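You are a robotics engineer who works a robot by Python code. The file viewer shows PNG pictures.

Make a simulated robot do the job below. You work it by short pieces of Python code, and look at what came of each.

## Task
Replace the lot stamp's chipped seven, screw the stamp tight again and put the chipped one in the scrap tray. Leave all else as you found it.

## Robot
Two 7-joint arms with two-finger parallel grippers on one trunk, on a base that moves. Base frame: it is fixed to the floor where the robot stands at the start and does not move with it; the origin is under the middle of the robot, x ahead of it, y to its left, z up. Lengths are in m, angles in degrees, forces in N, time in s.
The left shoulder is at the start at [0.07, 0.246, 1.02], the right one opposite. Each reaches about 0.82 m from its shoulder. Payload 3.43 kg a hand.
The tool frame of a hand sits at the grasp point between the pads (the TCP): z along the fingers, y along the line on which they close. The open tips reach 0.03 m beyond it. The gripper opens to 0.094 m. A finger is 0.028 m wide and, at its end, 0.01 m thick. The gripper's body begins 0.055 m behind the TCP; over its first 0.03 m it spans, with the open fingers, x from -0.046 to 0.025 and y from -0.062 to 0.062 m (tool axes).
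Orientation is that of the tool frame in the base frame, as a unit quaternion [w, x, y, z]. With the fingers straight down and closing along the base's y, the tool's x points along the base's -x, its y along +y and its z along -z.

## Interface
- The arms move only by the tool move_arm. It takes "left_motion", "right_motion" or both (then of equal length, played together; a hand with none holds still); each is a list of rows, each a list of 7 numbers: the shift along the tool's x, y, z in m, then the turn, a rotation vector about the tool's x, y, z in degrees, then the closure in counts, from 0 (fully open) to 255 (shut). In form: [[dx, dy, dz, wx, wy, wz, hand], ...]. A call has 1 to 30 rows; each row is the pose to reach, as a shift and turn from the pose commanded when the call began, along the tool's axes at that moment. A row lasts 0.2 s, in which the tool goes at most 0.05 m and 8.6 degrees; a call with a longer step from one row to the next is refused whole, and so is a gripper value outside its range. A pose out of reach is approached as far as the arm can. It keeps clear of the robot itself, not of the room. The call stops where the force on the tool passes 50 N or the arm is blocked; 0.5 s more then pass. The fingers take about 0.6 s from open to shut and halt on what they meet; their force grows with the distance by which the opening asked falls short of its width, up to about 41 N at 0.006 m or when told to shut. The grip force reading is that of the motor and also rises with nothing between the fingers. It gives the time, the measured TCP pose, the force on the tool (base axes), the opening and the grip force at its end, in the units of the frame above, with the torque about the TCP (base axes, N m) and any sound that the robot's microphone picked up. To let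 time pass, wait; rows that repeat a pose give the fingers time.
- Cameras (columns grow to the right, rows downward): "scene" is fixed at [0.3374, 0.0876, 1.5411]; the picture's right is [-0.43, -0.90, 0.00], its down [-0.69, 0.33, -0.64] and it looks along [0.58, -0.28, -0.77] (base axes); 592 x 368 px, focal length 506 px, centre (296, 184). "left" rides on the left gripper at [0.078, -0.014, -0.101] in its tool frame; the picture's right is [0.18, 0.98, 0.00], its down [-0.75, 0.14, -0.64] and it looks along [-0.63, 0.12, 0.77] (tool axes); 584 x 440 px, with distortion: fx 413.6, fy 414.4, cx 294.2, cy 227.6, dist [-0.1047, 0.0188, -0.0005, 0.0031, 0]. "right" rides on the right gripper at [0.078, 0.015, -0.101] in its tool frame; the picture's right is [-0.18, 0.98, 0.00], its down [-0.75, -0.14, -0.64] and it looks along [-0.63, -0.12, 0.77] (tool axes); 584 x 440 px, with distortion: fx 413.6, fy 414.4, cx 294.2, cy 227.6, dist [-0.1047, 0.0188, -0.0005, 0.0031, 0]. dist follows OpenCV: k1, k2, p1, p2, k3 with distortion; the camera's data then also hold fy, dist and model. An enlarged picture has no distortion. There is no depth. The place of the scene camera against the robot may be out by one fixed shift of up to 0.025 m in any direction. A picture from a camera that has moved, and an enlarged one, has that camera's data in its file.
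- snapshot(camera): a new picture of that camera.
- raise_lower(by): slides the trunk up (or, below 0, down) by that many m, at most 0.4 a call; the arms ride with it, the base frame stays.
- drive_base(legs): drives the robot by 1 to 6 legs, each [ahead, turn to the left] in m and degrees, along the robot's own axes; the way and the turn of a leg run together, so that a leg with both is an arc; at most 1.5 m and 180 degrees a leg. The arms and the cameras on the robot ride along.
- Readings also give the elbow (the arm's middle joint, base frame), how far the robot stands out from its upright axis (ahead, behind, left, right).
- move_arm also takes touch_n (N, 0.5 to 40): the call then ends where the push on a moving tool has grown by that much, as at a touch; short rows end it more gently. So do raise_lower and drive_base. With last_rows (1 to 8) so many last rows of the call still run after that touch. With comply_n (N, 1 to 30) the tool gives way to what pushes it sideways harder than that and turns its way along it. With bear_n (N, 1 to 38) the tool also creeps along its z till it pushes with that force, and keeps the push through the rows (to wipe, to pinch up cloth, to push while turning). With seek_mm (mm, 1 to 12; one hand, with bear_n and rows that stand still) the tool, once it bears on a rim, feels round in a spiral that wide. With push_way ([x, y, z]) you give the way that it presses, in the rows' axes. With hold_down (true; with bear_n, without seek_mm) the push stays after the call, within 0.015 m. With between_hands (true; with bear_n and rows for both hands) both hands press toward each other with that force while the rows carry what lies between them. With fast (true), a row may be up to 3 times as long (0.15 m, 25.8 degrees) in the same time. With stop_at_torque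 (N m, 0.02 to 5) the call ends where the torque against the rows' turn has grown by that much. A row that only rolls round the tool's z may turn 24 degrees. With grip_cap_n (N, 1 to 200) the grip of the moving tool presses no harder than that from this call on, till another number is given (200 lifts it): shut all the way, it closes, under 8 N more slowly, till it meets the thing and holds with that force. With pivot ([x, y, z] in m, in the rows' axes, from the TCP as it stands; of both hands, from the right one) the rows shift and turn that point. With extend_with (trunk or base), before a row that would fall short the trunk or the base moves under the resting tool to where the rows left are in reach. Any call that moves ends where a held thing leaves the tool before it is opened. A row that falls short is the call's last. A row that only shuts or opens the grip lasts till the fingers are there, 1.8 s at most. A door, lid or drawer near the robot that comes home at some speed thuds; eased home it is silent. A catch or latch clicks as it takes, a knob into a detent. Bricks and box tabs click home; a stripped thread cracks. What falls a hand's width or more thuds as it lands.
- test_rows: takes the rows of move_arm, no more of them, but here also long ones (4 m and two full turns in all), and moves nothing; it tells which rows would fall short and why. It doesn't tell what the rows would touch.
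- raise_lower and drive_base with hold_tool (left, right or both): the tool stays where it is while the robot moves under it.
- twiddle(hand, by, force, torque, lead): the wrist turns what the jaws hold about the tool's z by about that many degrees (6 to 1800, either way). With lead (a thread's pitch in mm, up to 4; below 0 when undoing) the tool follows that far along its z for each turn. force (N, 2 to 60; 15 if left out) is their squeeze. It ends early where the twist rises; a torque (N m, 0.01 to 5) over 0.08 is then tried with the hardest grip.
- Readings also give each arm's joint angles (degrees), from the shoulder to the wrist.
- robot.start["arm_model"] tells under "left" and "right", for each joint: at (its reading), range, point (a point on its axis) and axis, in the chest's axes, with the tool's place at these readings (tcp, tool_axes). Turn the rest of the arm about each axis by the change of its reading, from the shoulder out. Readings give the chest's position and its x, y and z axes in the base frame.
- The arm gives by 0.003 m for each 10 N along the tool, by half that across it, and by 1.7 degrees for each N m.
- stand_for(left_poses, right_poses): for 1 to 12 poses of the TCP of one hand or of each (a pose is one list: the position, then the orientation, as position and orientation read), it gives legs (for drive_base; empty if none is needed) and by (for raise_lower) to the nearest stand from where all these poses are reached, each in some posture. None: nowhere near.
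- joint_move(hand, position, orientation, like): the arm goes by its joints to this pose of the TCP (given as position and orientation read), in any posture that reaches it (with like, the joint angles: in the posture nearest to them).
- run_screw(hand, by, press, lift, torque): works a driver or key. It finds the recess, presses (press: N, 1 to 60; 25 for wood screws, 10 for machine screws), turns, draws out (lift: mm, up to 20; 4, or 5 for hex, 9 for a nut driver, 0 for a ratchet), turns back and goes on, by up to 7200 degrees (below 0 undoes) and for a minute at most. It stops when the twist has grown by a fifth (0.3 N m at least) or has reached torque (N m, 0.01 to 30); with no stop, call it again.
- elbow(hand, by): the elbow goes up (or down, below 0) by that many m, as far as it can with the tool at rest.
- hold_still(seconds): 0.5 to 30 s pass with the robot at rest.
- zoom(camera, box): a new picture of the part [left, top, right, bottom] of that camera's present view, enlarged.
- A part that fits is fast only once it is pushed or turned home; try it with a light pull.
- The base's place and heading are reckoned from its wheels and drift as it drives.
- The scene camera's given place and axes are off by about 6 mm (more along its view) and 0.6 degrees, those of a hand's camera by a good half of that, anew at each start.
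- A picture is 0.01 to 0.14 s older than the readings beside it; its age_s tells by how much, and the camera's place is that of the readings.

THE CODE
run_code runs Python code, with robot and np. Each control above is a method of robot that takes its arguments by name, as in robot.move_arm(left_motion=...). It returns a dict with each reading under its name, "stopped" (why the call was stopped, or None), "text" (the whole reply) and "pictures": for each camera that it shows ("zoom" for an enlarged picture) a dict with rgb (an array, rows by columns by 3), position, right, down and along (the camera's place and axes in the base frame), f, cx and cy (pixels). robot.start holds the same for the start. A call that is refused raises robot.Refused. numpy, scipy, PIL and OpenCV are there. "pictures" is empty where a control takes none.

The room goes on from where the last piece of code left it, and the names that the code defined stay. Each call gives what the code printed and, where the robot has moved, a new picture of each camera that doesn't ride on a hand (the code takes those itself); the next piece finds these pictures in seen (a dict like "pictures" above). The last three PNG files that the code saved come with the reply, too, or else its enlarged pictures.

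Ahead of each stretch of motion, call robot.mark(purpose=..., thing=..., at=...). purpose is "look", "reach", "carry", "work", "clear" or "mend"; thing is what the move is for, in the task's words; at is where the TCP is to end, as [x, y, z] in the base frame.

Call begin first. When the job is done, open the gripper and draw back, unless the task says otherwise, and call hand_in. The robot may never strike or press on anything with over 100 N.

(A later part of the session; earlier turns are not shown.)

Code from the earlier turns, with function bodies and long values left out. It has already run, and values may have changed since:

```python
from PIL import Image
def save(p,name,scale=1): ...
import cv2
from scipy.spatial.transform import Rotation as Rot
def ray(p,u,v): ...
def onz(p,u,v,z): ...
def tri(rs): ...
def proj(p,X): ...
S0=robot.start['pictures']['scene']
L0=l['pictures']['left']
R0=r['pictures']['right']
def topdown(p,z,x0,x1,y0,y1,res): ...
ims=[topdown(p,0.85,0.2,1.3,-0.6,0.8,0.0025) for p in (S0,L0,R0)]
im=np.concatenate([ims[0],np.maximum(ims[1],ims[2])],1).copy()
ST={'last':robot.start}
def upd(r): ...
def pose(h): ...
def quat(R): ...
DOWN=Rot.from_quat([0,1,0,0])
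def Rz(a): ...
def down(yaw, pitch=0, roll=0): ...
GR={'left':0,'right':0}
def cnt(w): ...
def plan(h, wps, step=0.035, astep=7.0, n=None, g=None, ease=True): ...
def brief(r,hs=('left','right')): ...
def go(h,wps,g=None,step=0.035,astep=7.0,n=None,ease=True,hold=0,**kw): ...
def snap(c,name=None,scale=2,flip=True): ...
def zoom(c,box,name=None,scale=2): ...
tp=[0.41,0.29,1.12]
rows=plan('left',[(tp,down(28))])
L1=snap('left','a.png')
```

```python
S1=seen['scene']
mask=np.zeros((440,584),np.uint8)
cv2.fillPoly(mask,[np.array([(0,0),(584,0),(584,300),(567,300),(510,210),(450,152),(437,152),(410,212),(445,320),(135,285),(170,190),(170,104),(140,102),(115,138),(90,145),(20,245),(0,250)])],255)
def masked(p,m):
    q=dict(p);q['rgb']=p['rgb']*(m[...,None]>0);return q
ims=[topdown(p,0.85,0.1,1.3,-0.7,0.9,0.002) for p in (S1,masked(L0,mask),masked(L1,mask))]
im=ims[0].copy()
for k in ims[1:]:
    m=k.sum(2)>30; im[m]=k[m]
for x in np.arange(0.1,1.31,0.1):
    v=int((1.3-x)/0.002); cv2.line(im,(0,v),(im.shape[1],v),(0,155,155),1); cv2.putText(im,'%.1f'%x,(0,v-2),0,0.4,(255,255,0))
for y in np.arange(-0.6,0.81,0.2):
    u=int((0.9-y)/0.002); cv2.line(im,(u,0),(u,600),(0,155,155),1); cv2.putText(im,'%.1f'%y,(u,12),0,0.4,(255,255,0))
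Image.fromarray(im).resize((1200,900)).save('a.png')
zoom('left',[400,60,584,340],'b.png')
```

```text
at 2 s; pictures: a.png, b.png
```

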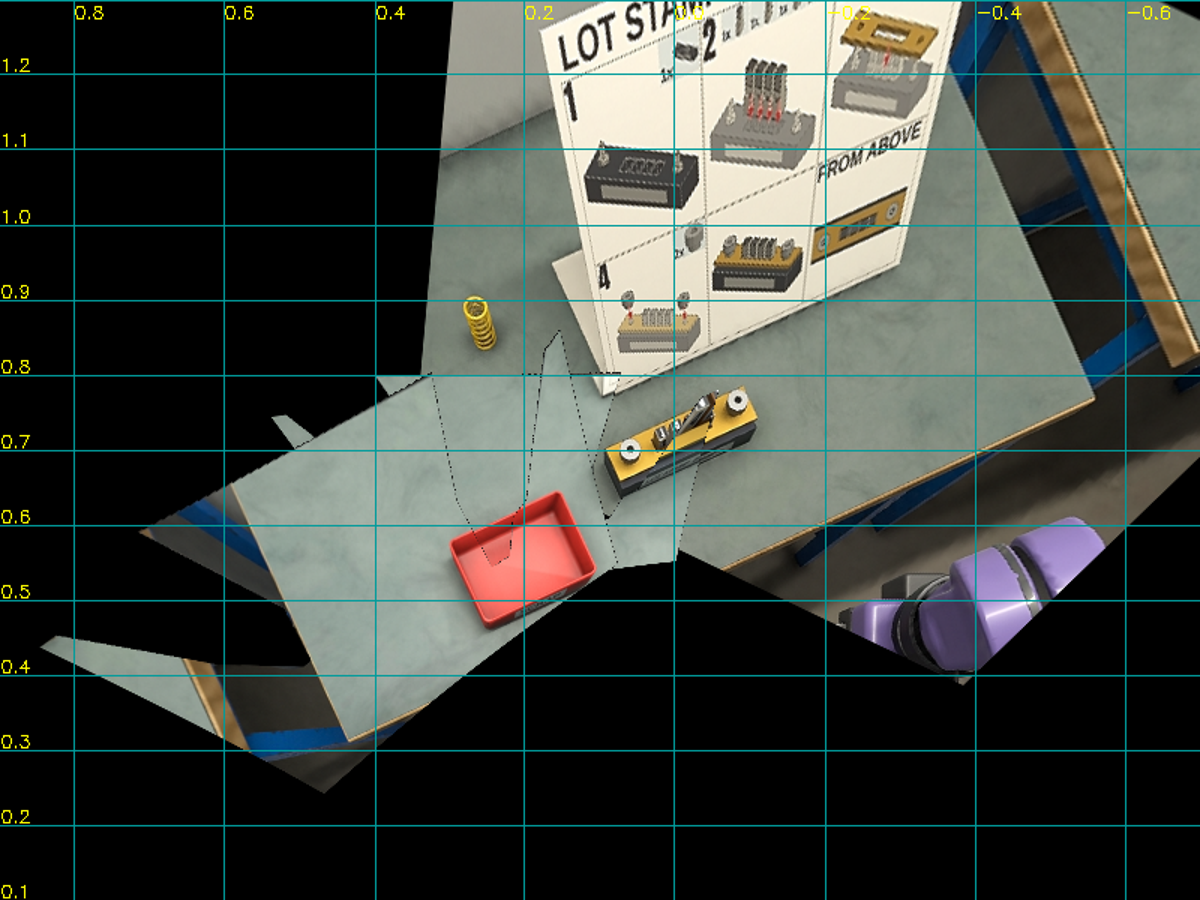

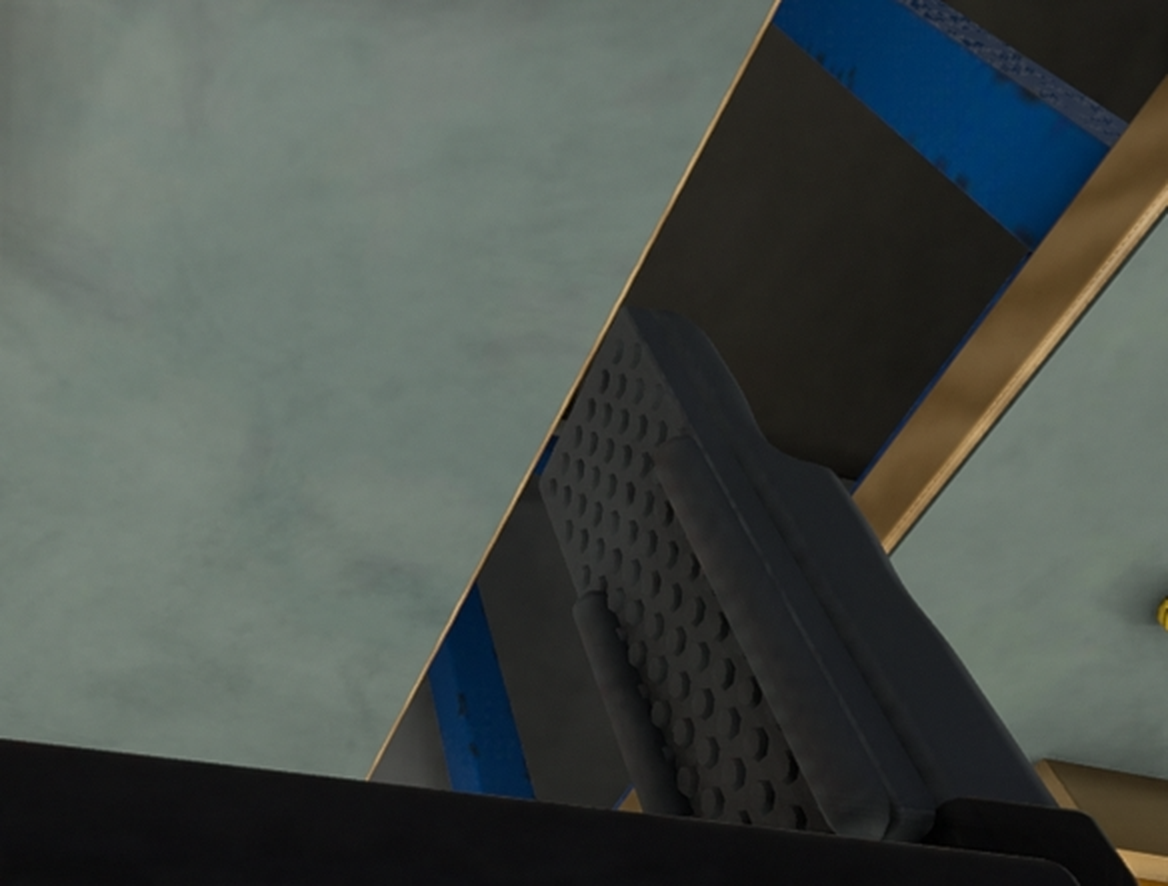

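```python
tp=[0.44,0.37,1.14]
rows=plan('left',[(tp,down(48,27))])
print(robot.test_rows(left_motion=rows)['text'])
robot.mark(purpose='look',thing='spare seven',at=tp)
r=go('left',[(tp,down(48,27))])
L2=snap('left')
Image.fromarray(L2['rgb'][::-1,::-1]).resize((1168,880),Image.LANCZOS).save('a.png')
```

```text
every row is in reach
t 3.8 stopped None
left [0.4401 0.3686 1.1394] yaw,roll,pitch [48.1  0.2 27.2] F [0.3, 1.1, 1.4] T [-0.01, 0.02, -0.02] gap 0.094 gf 0.0 q [164.9, 59.4, 51.2, 104.7, -27.4, -136.6, 130.3]
  > left joints allow a turn about the tool's z of: [320.0, -40.0]
at 4 s; pictures: scene, a.png
```

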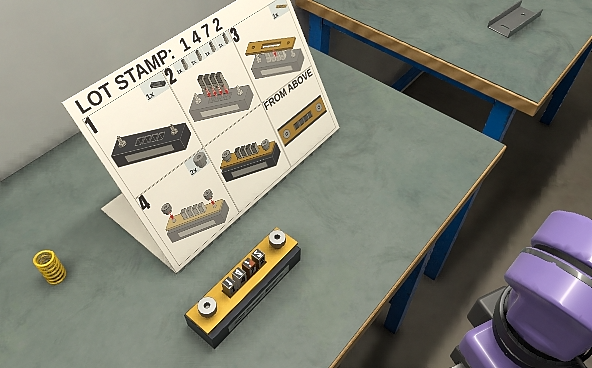

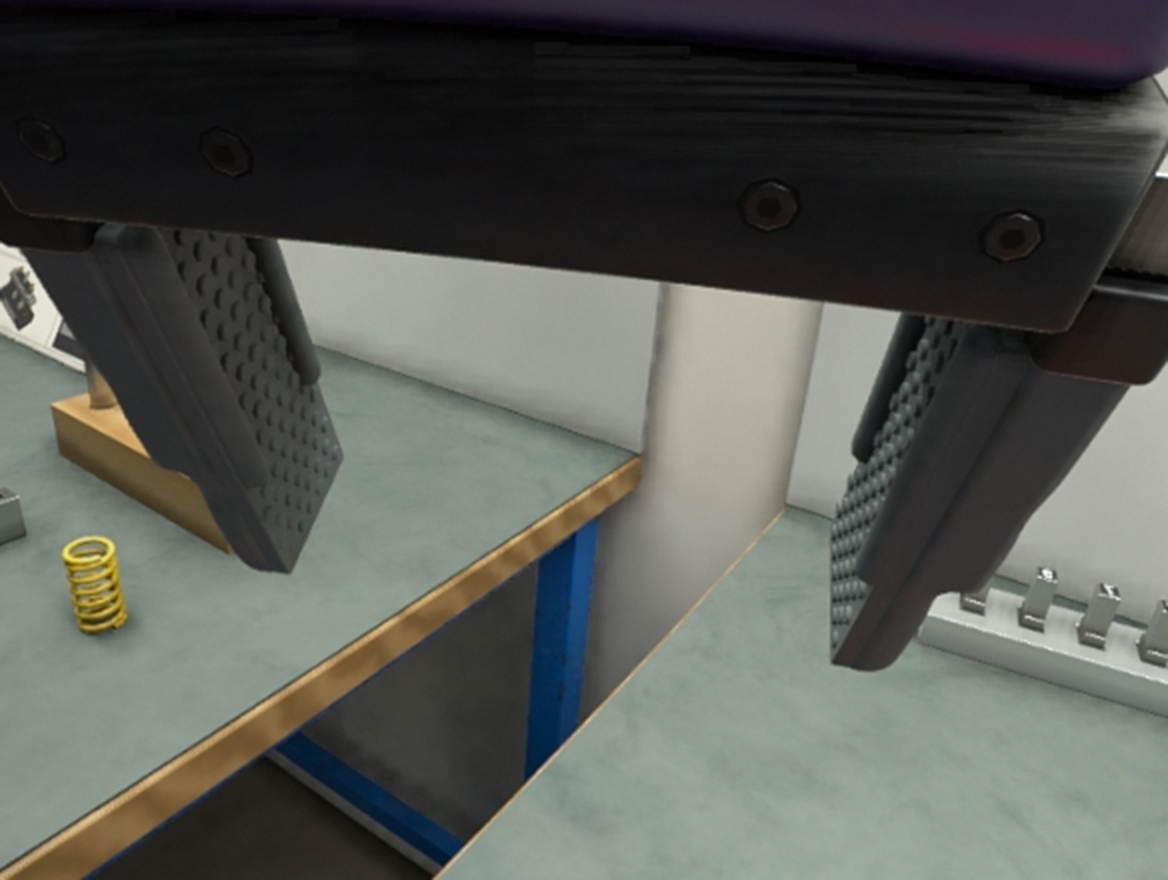

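```python
def savef(p,name,scale=2):
    im=Image.fromarray(p['rgb'][::-1,::-1]);im.resize((im.width*scale,im.height*scale),Image.LANCZOS).save(name)
Z2=zoom('left',[0,70,140,170]);savef(Z2,'a.png')
def fl(u,v): return (584-u/2,440-v/2)
print(onz(L2,*fl(920,643),0.85),onz(L2,*fl(1168,713),0.85),onz(L2,*fl(785,507),0.85))
for uv in [(1047,572),(1108,590)]: print([onz(L2,*fl(*uv),z) for z in (0.91,0.92)])
```

```text
[0.8453 0.5175 0.85  ] [0.9385 0.3801 0.85  ] [0.9002 0.7074 0.85  ]
[array([0.9165, 0.4797, 0.91  ]), array([0.8975, 0.4725, 0.92  ])]
[array([0.9364, 0.4443, 0.91  ]), array([0.9166, 0.4383, 0.92  ])]
at 4 s; pictures: a.png
```

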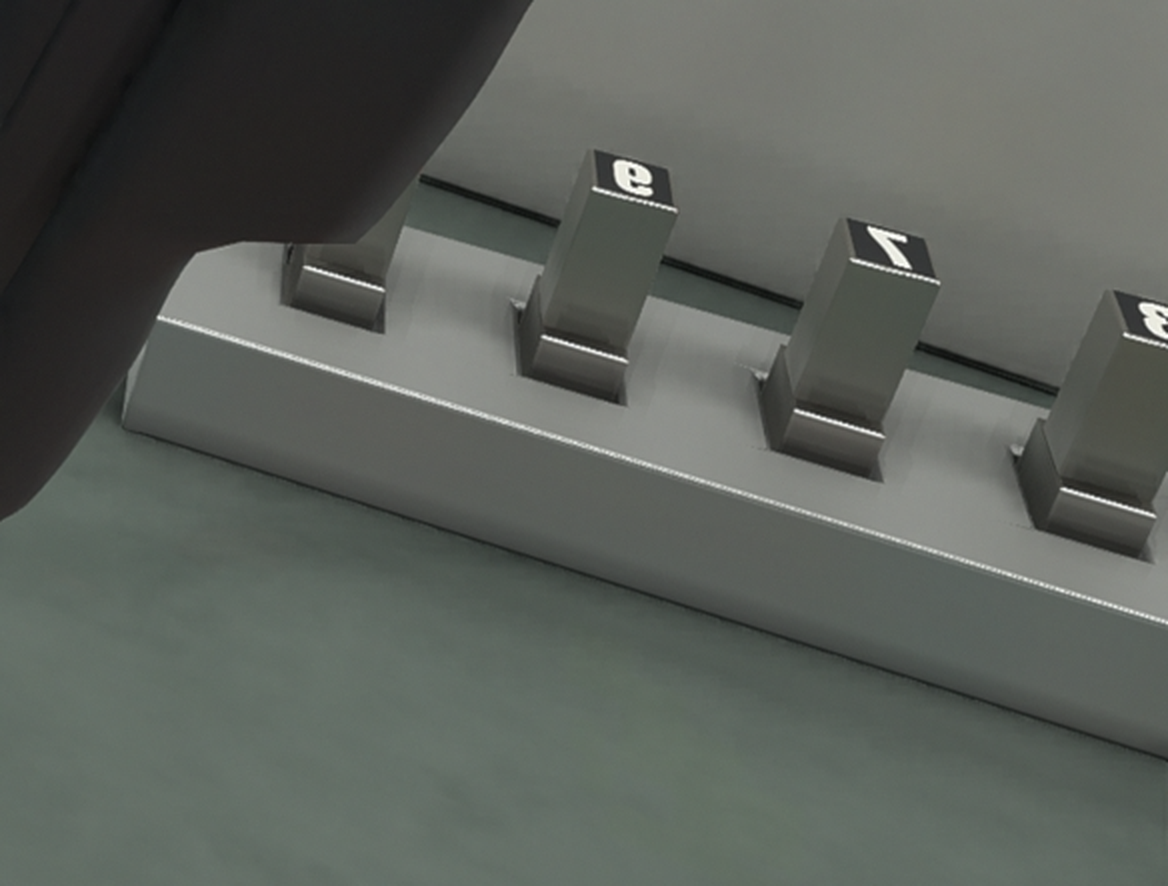

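```python
def rel(h,wps,g=0):
    p0,R0=pose(h)
    return [[*map(float,R0.inv().apply(np.array(p)-p0)),*map(float,np.degrees((R0.inv()*R).as_rotvec())),g] for p,R in wps]
for z in (0.85,0.75):
    wps=[([0.35,-0.1,z],down(0))]+[([x,-0.02,z],down(0)) for x in np.arange(0.32,0.05,-0.02)]
    print(z,robot.test_rows(right_motion=rel('right',wps))['text'])
for pit in (0,15,30):
    print(pit,robot.stand_for(left_poses=[[0.92,0.44,0.92]+quat(down(34,pit))],right_poses=[[0.74,-0.07,0.91]+quat(down(24))])['text'])
print(ST['last']['text'])
```

```text
0.85 right hand would fall short: row 7, 8, 9, 10, 11, 12, 13, 14, 15 (row 7: the arm would meet the robot's body; short by 0.018 m and 0.0 degrees; no clear posture reaches the last pose from here; it does with the base -0.2 m ahead and 0.0 to the left; with extend_with the robot looks for a place from which the rows are in reach)
0.75 right hand would fall short: row 7, 8, 9, 10, 11, 12, 13, 14, 15 (row 7: the arm would meet the robot's body; short by 0.017 m and 0.0 degrees; the last pose is in reach with the trunk moved by 0.15 m; with extend_with the robot looks for a place from which the rows are in reach)
0 legs: [[0.0, 11.3], [0.3824, 0.0], [0.0, -11.3]]
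by: 0.1
15 legs: [[0.375, 0.0]]
by: 0.1
30 legs: [[0.3, 0.0]]
by: 0.1
t: 3.8
left_position: [0.4401, 0.3686, 1.1394]
left_orientation: [0.214, -0.396, 0.888, 0.097]
left_contact_force: [0.3, 1.1, 1.4]
left_wrist_torque: [-0.01, 0.02, -0.02]
left_finger_gap: 0.094
left_grasp_force: 0.0
left_joint angles: [164.9, 59.4, 51.2, 104.7, -27.4, -136.6, 130.3]
left_elbow: [0.1319, 0.4847, 1.1774]
right_position: [0.4025, -0.1342, 1.0701]
right_orientation: [0.0, 0.0, 1.0, 0.0]
right_contact_force: [0.4, 0.0, -0.1]
right_wrist_torque: [0.01, 0.02, 0.01]
right_finger_gap: 0.0941
right_grasp_force: 0.2
right_joint angles: [150.1, 37.7, 61.9, 105.9, 99.6, 112.4, -159.6]
right_elbow: [0.2045, -0.403, 1.2284]
left joints allow a turn about the tool's z of: [320.0, -40.0]
trunk travel left (down, up): [-0.6, 0.24]
robot x, y, heading: [-0.0046, 0.0019, -0.1]
stands out: [0.499, 0.272, 0.561, 0.478]
chest position: [0.0009, 0.0017, 1.0202]
chest axes: [[1.0, 0.0, -0.0001], [0.0, 1.0, 0.0], [0.0001, 0.0, 1.0]]
at 4 s; pictures: scene
```

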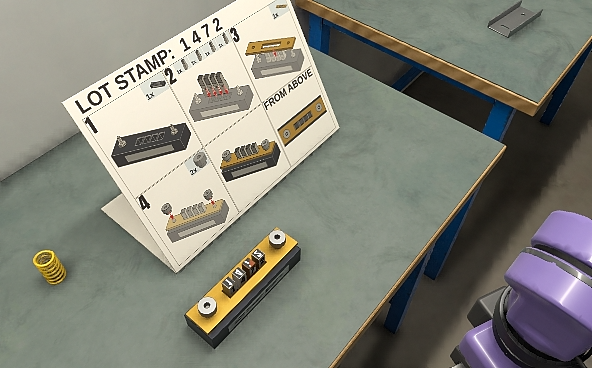

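```python
for z in (0.7,0.65,0.6,0.55,0.45,0.35):
    wps=[([0.35,-0.15,0.8],down(0)),([0.3,-0.15,z],down(0))]+[([x,-0.05,z],down(0)) for x in np.arange(0.28,-0.15,-0.02)]
    t=robot.test_rows(right_motion=rel('right',wps))['text']
    print(z,t[:400])
```

```text
0.7 right hand would fall short: row 9, 10, 11, 12, 13, 14, 15, 16, 17, 18, 19, 20, 21, 22, 23, 24 (row 9: the arm would meet the robot's body; short by 0.022 m and 0.0 degrees; no clear posture reaches the last pose from here; it does with the base 0.1 m ahead and 0.0 to the left and the trunk moved by -0.15; with extend_with the robot looks for a place from which the rows are in reach)
0.65 right hand would fall short: row 9, 10, 11, 12, 13, 14, 15, 16, 17, 18, 19, 20, 21, 22, 23, 24 (row 9: the arm would meet the robot's body; short by 0.021 m and 0.0 degrees; no clear posture reaches the last pose from here; it does with the base 0.1 m ahead and 0.0 to the left and the trunk moved by -0.15; with extend_with the robot looks for a place from which the rows are in reach)
0.6 right hand would fall short: row 15, 16, 17, 18, 19, 20, 21, 22, 23, 24 (row 15: the arm would meet the robot's body; short by 0.009 m and 0.0 degrees; no clear posture reaches the last pose from here; it does with the base 0.1 m ahead and 0.0 to the left and the trunk moved by -0.15; with extend_with the robot looks for a place from which the rows are in reach)
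0.55 right hand would fall short: row 15, 16, 17, 18, 19, 20, 21, 22, 23, 24 (row 15: the arm would meet the robot's body; short by 0.009 m and 0.0 degrees; no clear posture reaches the last pose from here; it does with the base 0.1 m ahead and 0.0 to the left and the trunk moved by -0.3; with extend_with the robot looks for a place from which the rows are in reach)
0.45 right hand would fall short: row 15, 16, 17, 18, 19, 20, 21, 22, 23, 24 (row 15: the arm would meet the robot's body; short by 0.009 m and 0.0 degrees; no clear posture reaches the last pose from here; it does with the base 0.1 m ahead and 0.0 to the left and the trunk moved by -0.3; with extend_with the robot looks for a place from which the rows are in reach)
0.35 right hand would fall short: row 15, 16, 17, 18, 19, 20, 21, 22, 23, 24 (row 15: the arm would meet the robot's body; short by 0.009 m and 0.0 degrees; no clear posture reaches the last pose from here; it does with the base -0.2 m ahead and 0.0 to the left; with extend_with the robot looks for a place from which the rows are in reach)
at 4 s; pictures: scene
```

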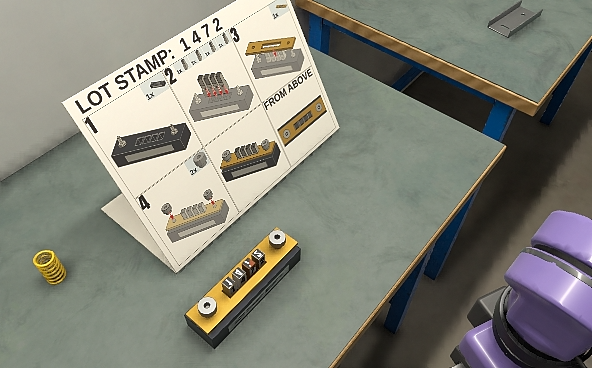

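```python
def tst(h,wps,dx=0,dz=0):
    w=[(np.array(p)-[dx,0,dz],R) for p,R in wps]
    # split big turns
    return robot.test_rows(**{h+'_motion':rel(h,w)})['text'][:330]
for dx in (0.29,0.32,0.35):
  for dz in (0.05,0.1):
    print('---',dx,dz)
    for y1,y2 in ((-65.5,124),(114.5,-56)):
        print(' L',y1,tst('left',[([0.71,0.1,1.05],down(y1/2)),([0.71,-0.01,0.92],down(y1)),([0.56,0.2,0.92],down(y1*.7)),([0.8,0.35,1.0],down(y2*.4)),([0.92,0.44,1.0],down(y2)),([0.92,0.44,0.92],down(y2))],dx,dz))
    print(' R',tst('right',[([0.74,-0.07,0.92],down(24)),([0.74,-0.07,0.92],down(114)),([0.68,0.06,0.92],down(114)),([0.68,0.06,0.92],down(24)),([0.68,0.06,0.92],down(-65))],dx,dz))
```

```text
--- 0.29 0.05
 L -65.5 left hand would fall short: row 3, 4 (row 3: joint 4 at its end (1 is at the shoulder); short by 0.055 m and 4.0 degrees; another posture of the arm reaches the last pose; with extend_with the robot looks for a place from which the rows are in reach)
 L 114.5 left hand would fall short: row 3, 4 (row 3: joint 1, 4 at its end (1 is at the shoulder); short by 0.055 m and 7.0 degrees; another posture of the arm reaches the last pose; with extend_with the robot looks for a place from which the rows are in reach)
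 R right hand would fall short: row 2, 3, 4 (row 2: joint 7 at its end (1 is at the shoulder); short by 0.001 m and 79.0 degrees; another posture of the arm reaches the last pose; with extend_with the robot looks for a place from which the rows are in reach)
--- 0.29 0.1
 L -65.5 left hand would fall short: row 3, 4 (row 3: joint 4 at its end (1 is at the shoulder); short by 0.06 m and 4.0 degrees; another posture of the arm reaches the last pose; with extend_with the robot looks for a place from which the rows are in reach)
 L 114.5 left hand would fall short: row 3, 4 (row 3: joint 4 at its end (1 is at the shoulder); short by 0.06 m and 8.0 degrees; another posture of the arm reaches the last pose; with extend_with the robot looks for a place from which the rows are in reach)
 R right hand would fall short: row 2, 3, 4 (row 2: joint 7 at its end (1 is at the shoulder); short by 0.0 m and 73.0 degrees; another posture of the arm reaches the last pose; with extend_with the robot looks for a place from which the rows are in reach)
--- 0.32 0.05
 L -65.5 left hand would fall short: row 3, 4 (row 3: joint 4 at its end (1 is at the shoulder); short by 0.087 m and 6.0 degrees; another posture of the arm reaches the last pose; with extend_with the robot looks for a place from which the rows are in reach)
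 L 114.5 left hand would fall short: row 3, 4 (row 3: joint 1, 4 at its end (1 is at the shoulder); short by 0.086 m and 12.0 degrees; another posture of the arm reaches the last pose; with extend_with the robot looks for a place from which the rows are in reach)
 R right hand would fall short: row 2, 3, 4 (row 2: joint 7 at its end (1 is at the shoulder); short by 0.001 m and 73.0 degrees; another posture of the arm reaches the last pose; with extend_with the robot looks for a place from which the rows are in reach)
--- 0.32 0.1
 L -65.5 left hand would fall short: row 3, 4 (row 3: joint 4 at its end (1 is at the shoulder); short by 0.092 m and 7.0 degrees; another posture of the arm reaches the last pose; with extend_with the robot looks for a place from which the rows are in reach)
 L 114.5 left hand would fall short: row 3, 4 (row 3: joint 4 at its end (1 is at the shoulder); short by 0.092 m and 13.0 degrees; another posture of the arm reaches the last pose; with extend_with the robot looks for a place from which the rows are in reach)
 R right hand would fall short: row 2, 3, 4 (row 2: joint 7 at its end (1 is at the shoulder); short by 0.0 m and 68.0 degrees; another posture of the arm reaches the last pose; with extend_with the robot looks for a place from which the rows are in reach)
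--- 0.35 0.05
 L -65.5 left hand would fall short: row 3, 4 (row 3: joint 4 at its end (1 is at the shoulder); short by 0.116 m and 9.0 degrees; another posture of the arm reaches the last pose; with extend_with the robot looks for a place from which the rows are in reach)
 L 114.5 left hand would fall short: row 3, 4 (row 3: joint 1, 4 at its end (1 is at the shoulder); short by 0.116 m and 16.0 degrees; another posture of the arm reaches the last pose; with extend_with the robot looks for a place from which the rows are in reach)
 R right hand would fall short: row 2, 3, 4 (row 2: joint 7 at its end (1 is at the shoulder); short by 0.0 m and 68.0 degrees; another posture of the arm reaches the last pose; with extend_with the robot looks for a place from which the rows are in reach)
--- 0.35 0.1
 L -65.5 left hand would fall short: row 3, 4 (row 3: joint 4 at its end (1 is at the shoulder); short by 0.119 m and 9.0 degrees; another posture of the arm reaches the last pose; with extend_with the robot looks for a place from which the rows are in reach)
 L 114.5 left hand would fall short: row 3, 4 (row 3: joint 4 at its end (1 is at the shoulder); short by 0.119 m and 16.0 degrees; another posture of the arm reaches the last pose; with extend_with the robot looks for a place from which the rows are in reach)
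 R right hand would fall short: row 2, 3, 4 (row 2: joint 7 at its end (1 is at the shoulder); short by 0.0 m and 63.0 degrees; another posture of the arm reaches the last pose; with extend_with the robot looks for a place from which the rows are in reach)
at 4 s; pictures: scene
```

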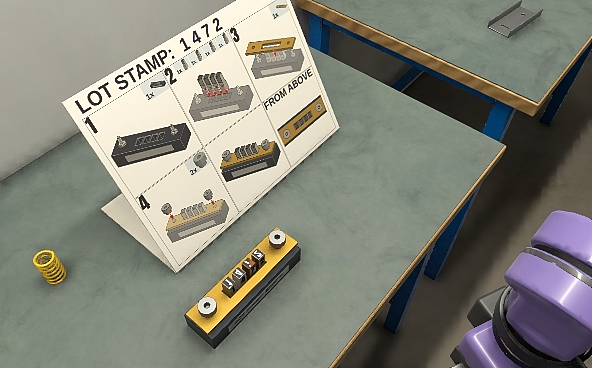

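```python
robot.mark(purpose='reach',thing='lot stamp',at=[0.69,-0.134,1.17])
r=upd(robot.raise_lower(by=0.1)); brief(r)
r=upd(robot.drive_base(legs=[[0.295,0]])); brief(r)
print(r['robot x, y, heading'],r['chest position'])
L3=snap('left');savef(L3,'a.png')
R3=snap('right');savef(R3,'b.png')
```

```text
t 5.6 stopped None
left [0.4407 0.3694 1.2399] yaw,roll,pitch [48.3  0.2 27. ] F [0.2, -0.2, -0.9] T [0.01, 0.03, -0.01] gap 0.094 gf 0.0 q [164.4, 59.6, 51.7, 104.7, -27.4, -136.9, 130.5]
right [ 0.4029 -0.1333  1.1671] yaw,roll,pitch [-0.  0. -0.] F [0.7, 0.2, 0.3] T [-0.02, 0.04, 0.02] gap 0.0941 gf 0.1 q [150.2, 37.7, 61.8, 106.0, 99.7, 112.3, -159.5]
t 7.8 stopped None
left [0.7321 0.3668 1.2411] yaw,roll,pitch [48.1  0.2 27.2] F [0.3, 0.0, 0.7] T [-0.02, -0.04, 0.02] gap 0.094 gf 0.0 q [164.4, 59.5, 51.7, 104.7, -27.4, -136.9, 130.5]
right [ 0.6951 -0.1356  1.1697] yaw,roll,pitch [-0.1  0.   0.2] F [-0.4, 0.1, 0.4] T [0.0, -0.04, 0.02] gap 0.0941 gf 0.0 q [150.3, 37.7, 61.8, 106.0, 99.8, 112.3, -159.6]
[0.2968, 0.002, -0.2] [0.2926, -0.0015, 1.1201]
at 8 s; pictures: scene, a.png, b.png
```

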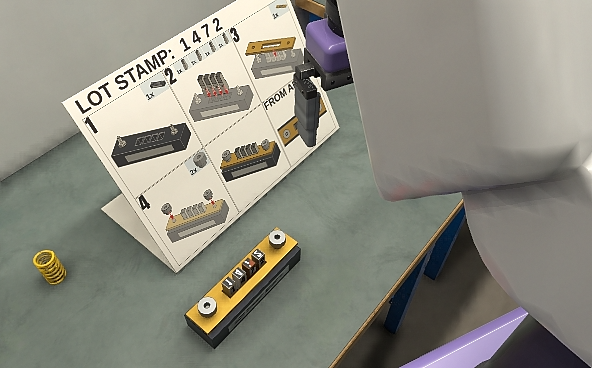

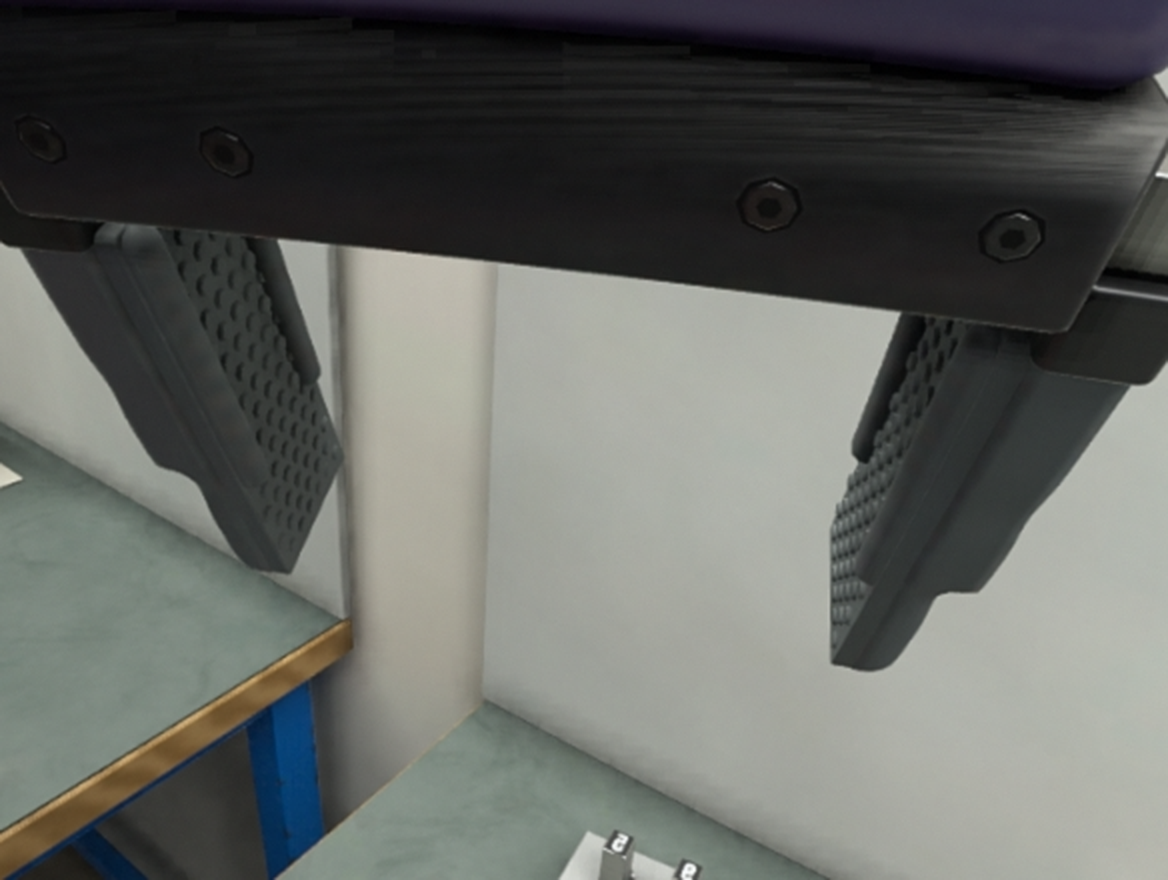

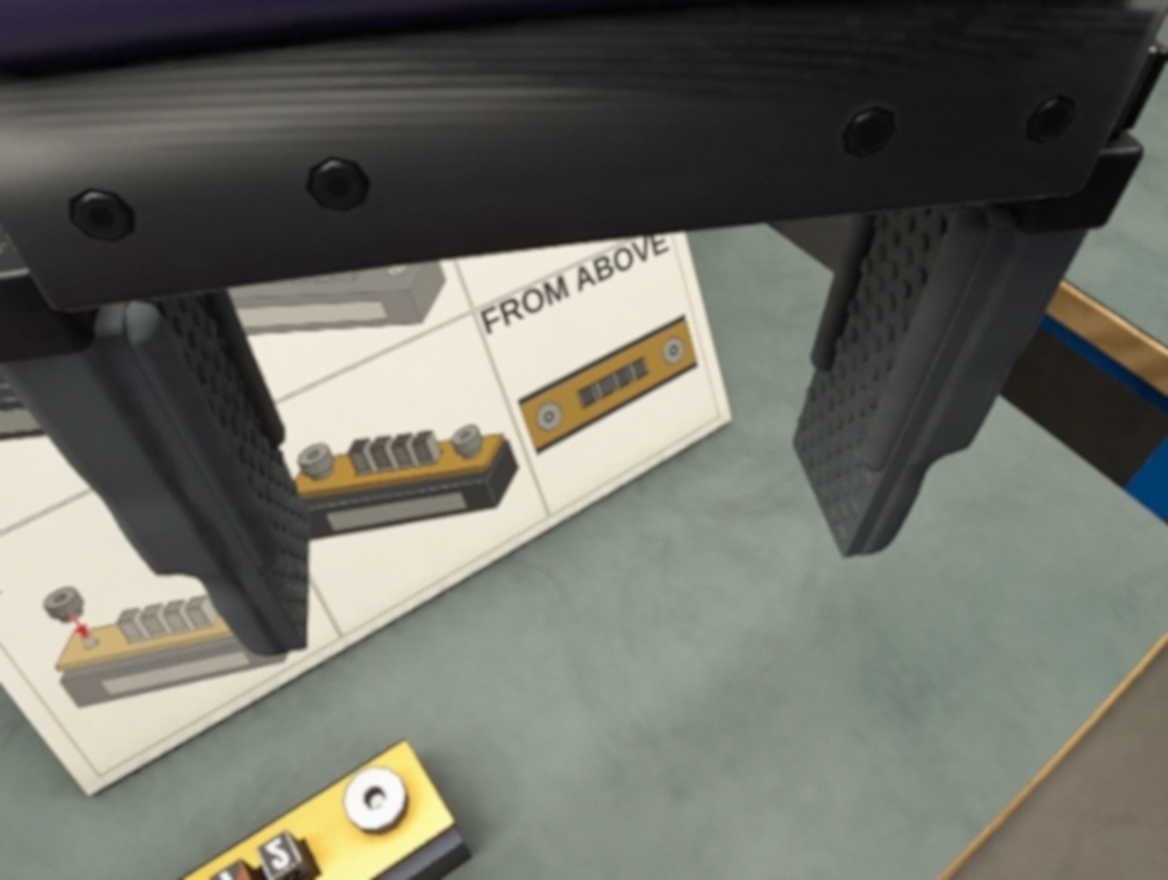

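```python
VIEWS={}
def keep(name,p,h):
    q=dict(p);q['hand']=h;q['tcp'],q['R']=pose(h) if h in('left','right') else (None,None);VIEWS[name]=q;return q
RA=keep('RA',zoom('right',[340,0,500,120],'a.png'),'right')
SA=keep('SA',zoom('scene',[175,222,310,352],'b.png'),'scene')
LA=keep('LA',zoom('left',[210,0,330,90],'c.png'),'left')
print(tri([ray(LA,*proj(LA,onz(L3,*fl(688,870),0.92))[0]),ray(Z2,584-635/2,443-178/2)]))
```

```text
(array([0.8983, 0.4721, 0.9191]), [0.0005743673227950562, 0.0005743673227950532])
at 8 s; pictures: a.png, b.png, c.png
```

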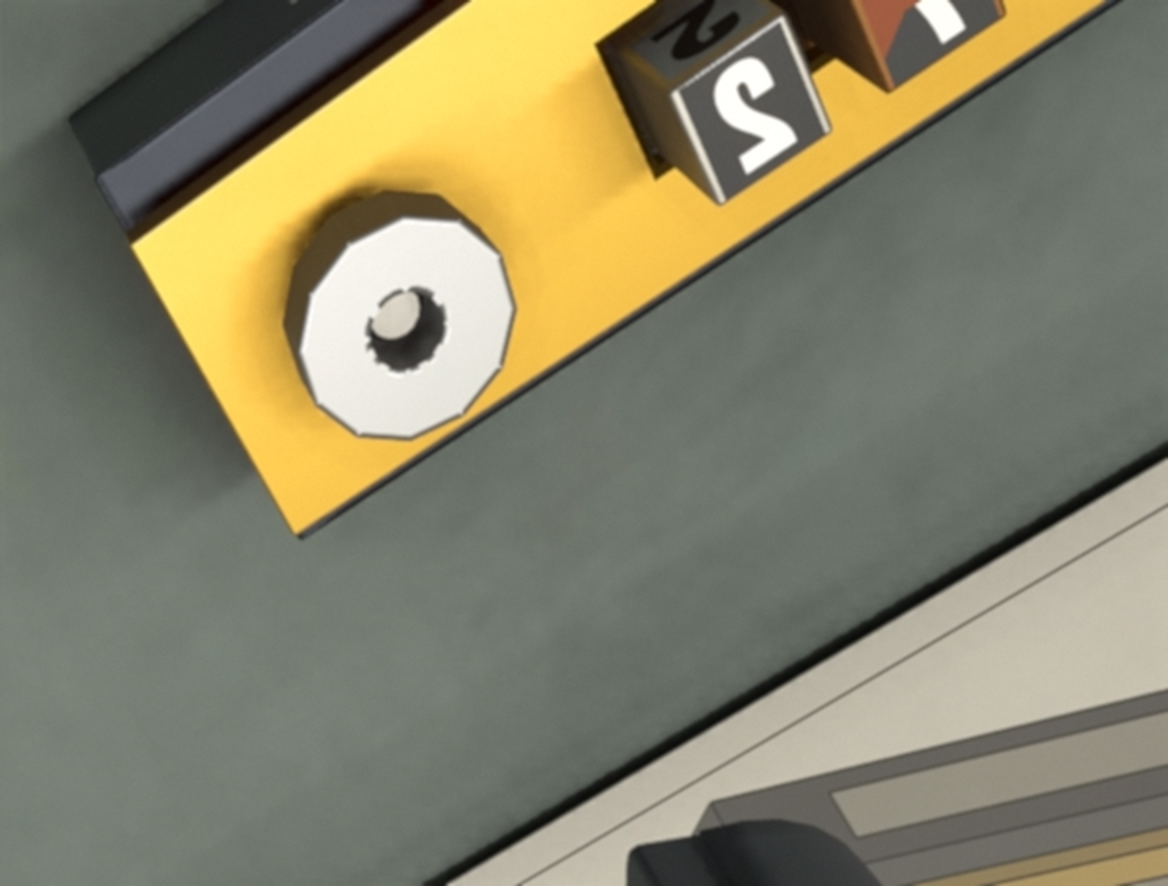

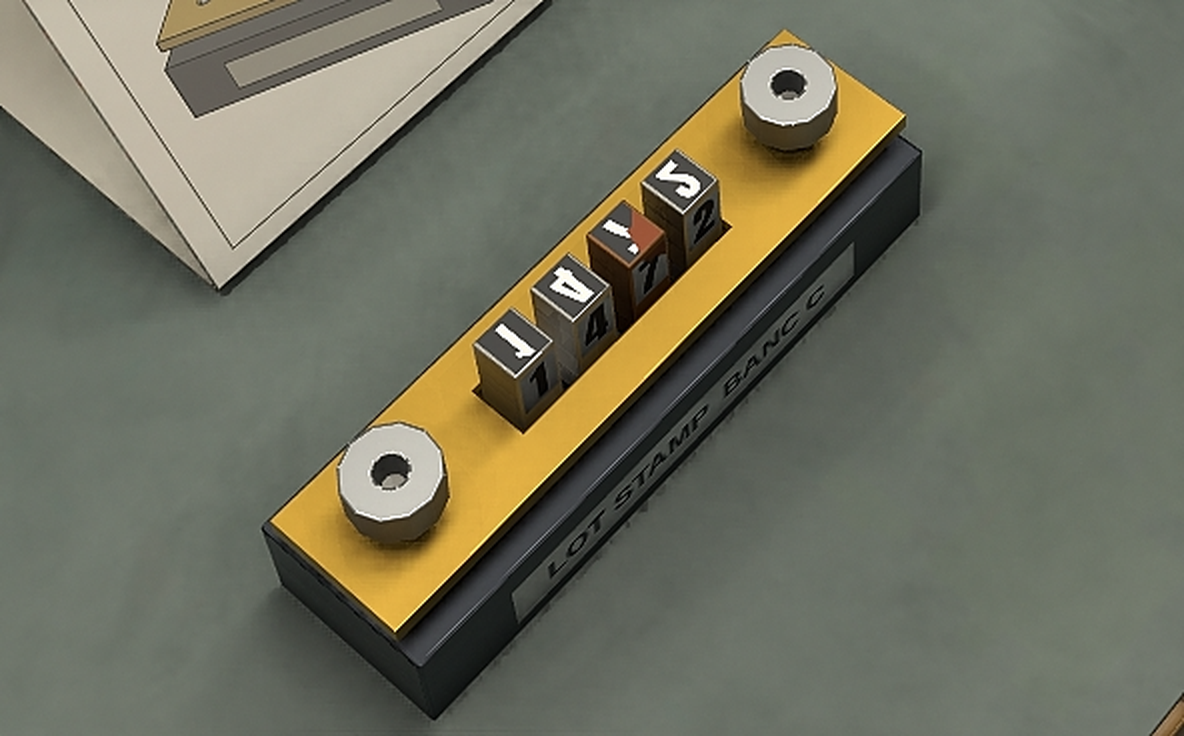

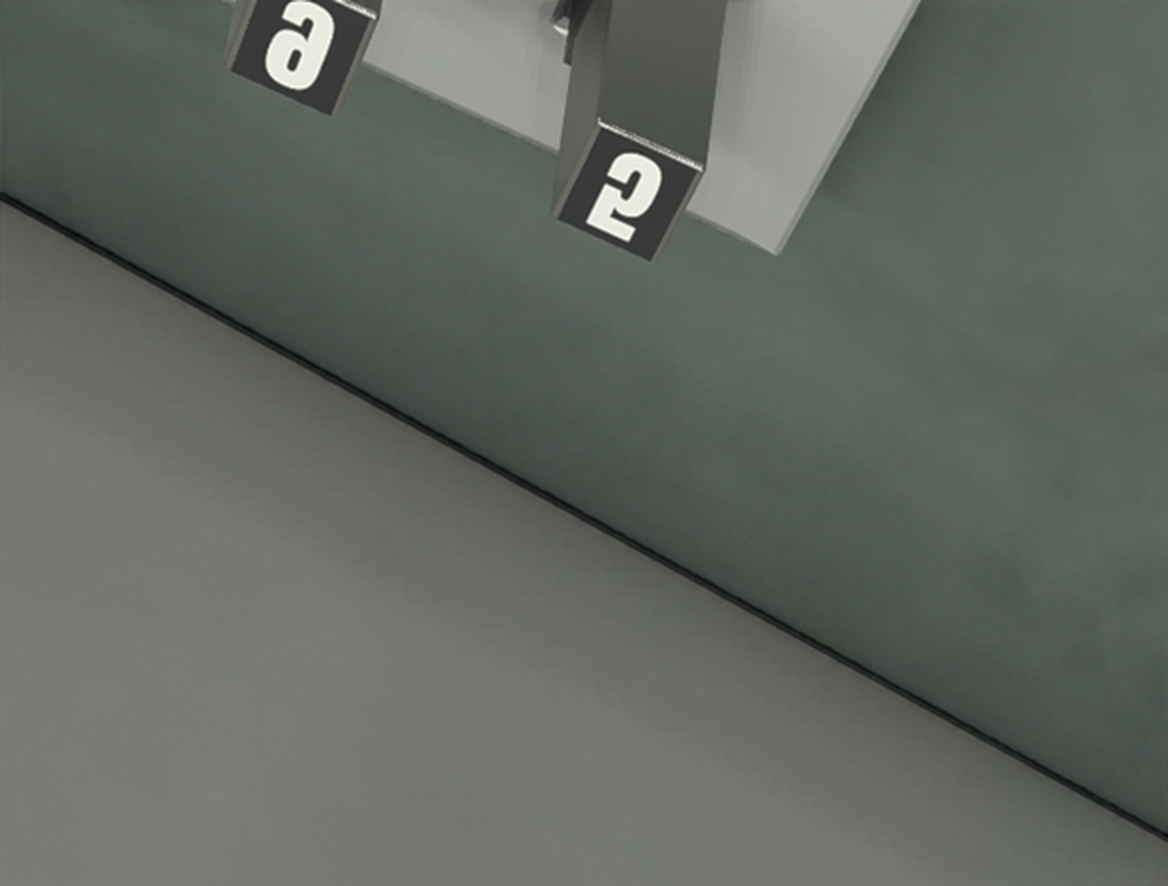

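```python
for n,a,b in [('nutR',(407,328),(789,86)),('t2',(752,111),(680,178)),('plFR',(133,245),(906,116)),('plBR',(298,535),(782,28)),('botFR',(69,121),(920,215))]:
    print(n,tri([ray(RA,a[0]/2,a[1]/2),ray(SA,b[0]/2,b[1]/2)]),onz(RA,a[0]/2,a[1]/2,0.915))
print(onz(SA,391/2,472/2,0.925),onz(SA,789/2,86/2,0.925))
tp=[0.655,-0.005,1.07]
print(robot.test_rows(right_motion=plan('right',[(tp,down(-15))]))['text'])
robot.mark(purpose='reach',thing='left thumb nut',at=[0.68,0.055,0.92])
r=go('right',[(tp,down(-15))])
RB0=keep('RB0',snap('right','a.png'),'right')
```

```text
nutR (array([ 0.7197, -0.0611,  0.932 ]), [0.004495447679382396, 0.004495447679382457]) [ 0.7289 -0.0552  0.915 ]
t2 (array([ 0.703 , -0.0247,  0.9372]), [0.004122362769533439, 0.0041223627695334926]) [ 0.7125 -0.0155  0.915 ]
plFR (array([ 0.7107, -0.0895,  0.911 ]), [0.0046525047186751324, 0.004652504718675062]) [ 0.7134 -0.0869  0.915 ]
plBR (array([ 0.7479, -0.0716,  0.9143]), [0.0040370572227665, 0.004037057222766337]) [ 0.7513 -0.0694  0.915 ]
botFR (array([ 0.7068, -0.0921,  0.8649]), [0.0044559122880295865, 0.004455912288029508]) [ 0.6988 -0.093   0.915 ]
[0.6614 0.063  0.925 ] [ 0.7196 -0.0649  0.925 ]
every row is in reach
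t 9.6 stopped None
right [ 0.6549 -0.0051  1.0705] yaw,roll,pitch [-15.1  -0.   -0.3] F [0.4, -0.3, 0.2] T [0.05, 0.04, 0.01] gap 0.0941 gf 0.1 q [137.3, 20.3, 70.3, 110.9, 105.2, 91.2, -114.7]
  > right joints allow a turn about the tool's z of: [310.0, -50.0]
at 10 s; pictures: scene, a.png
```

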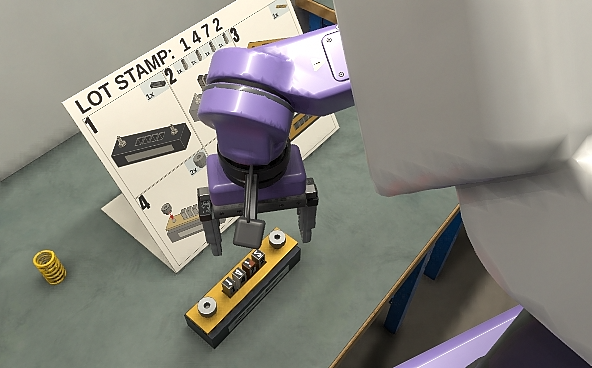

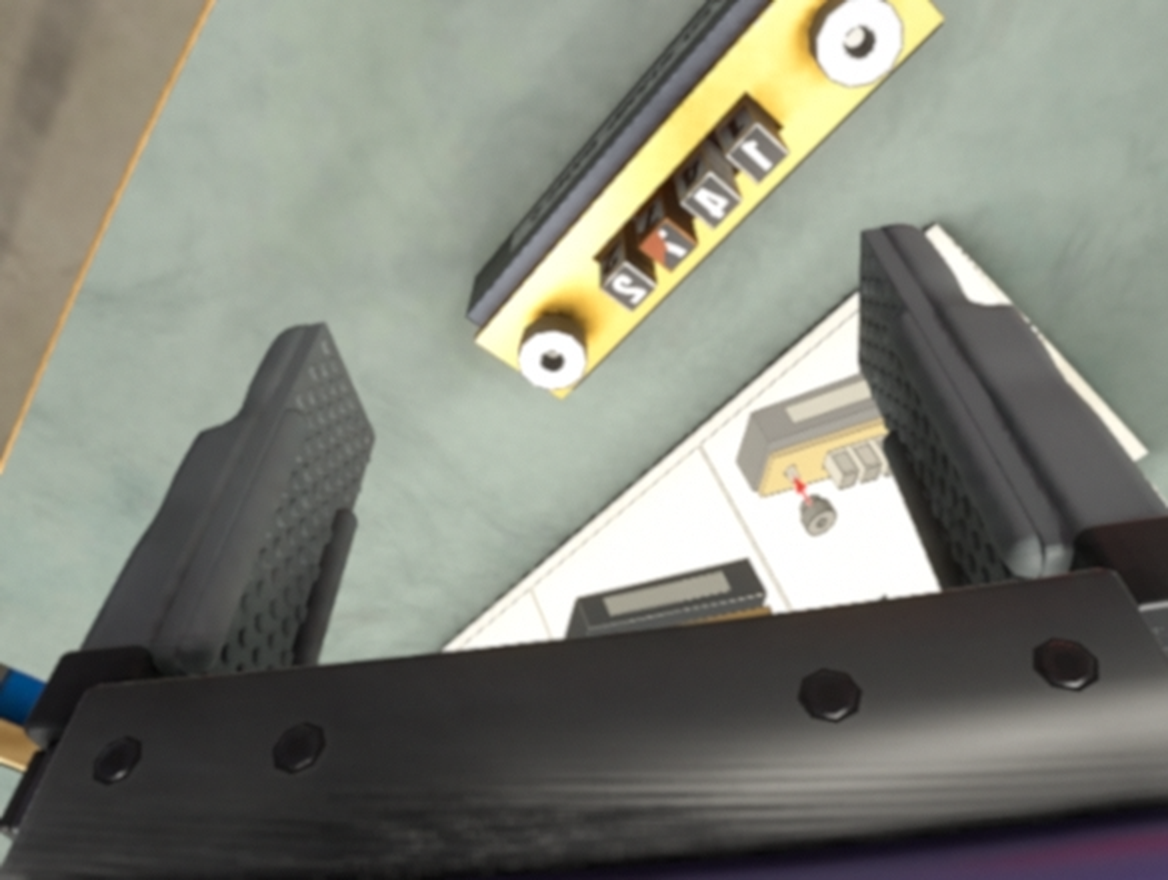

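```python
RB=keep('RB',zoom('right',[215,0,490,207],'a.png'),'right')
RB1=keep('RB1',zoom('right',[110,140,230,260],'b.png'),'right')
RB2=keep('RB2',zoom('right',[390,95,510,215],'c.png'),'right')
print(RB['f'],RB1['f'])
```

```text
837.8 1487.8
at 10 s; pictures: a.png, b.png, c.png
```

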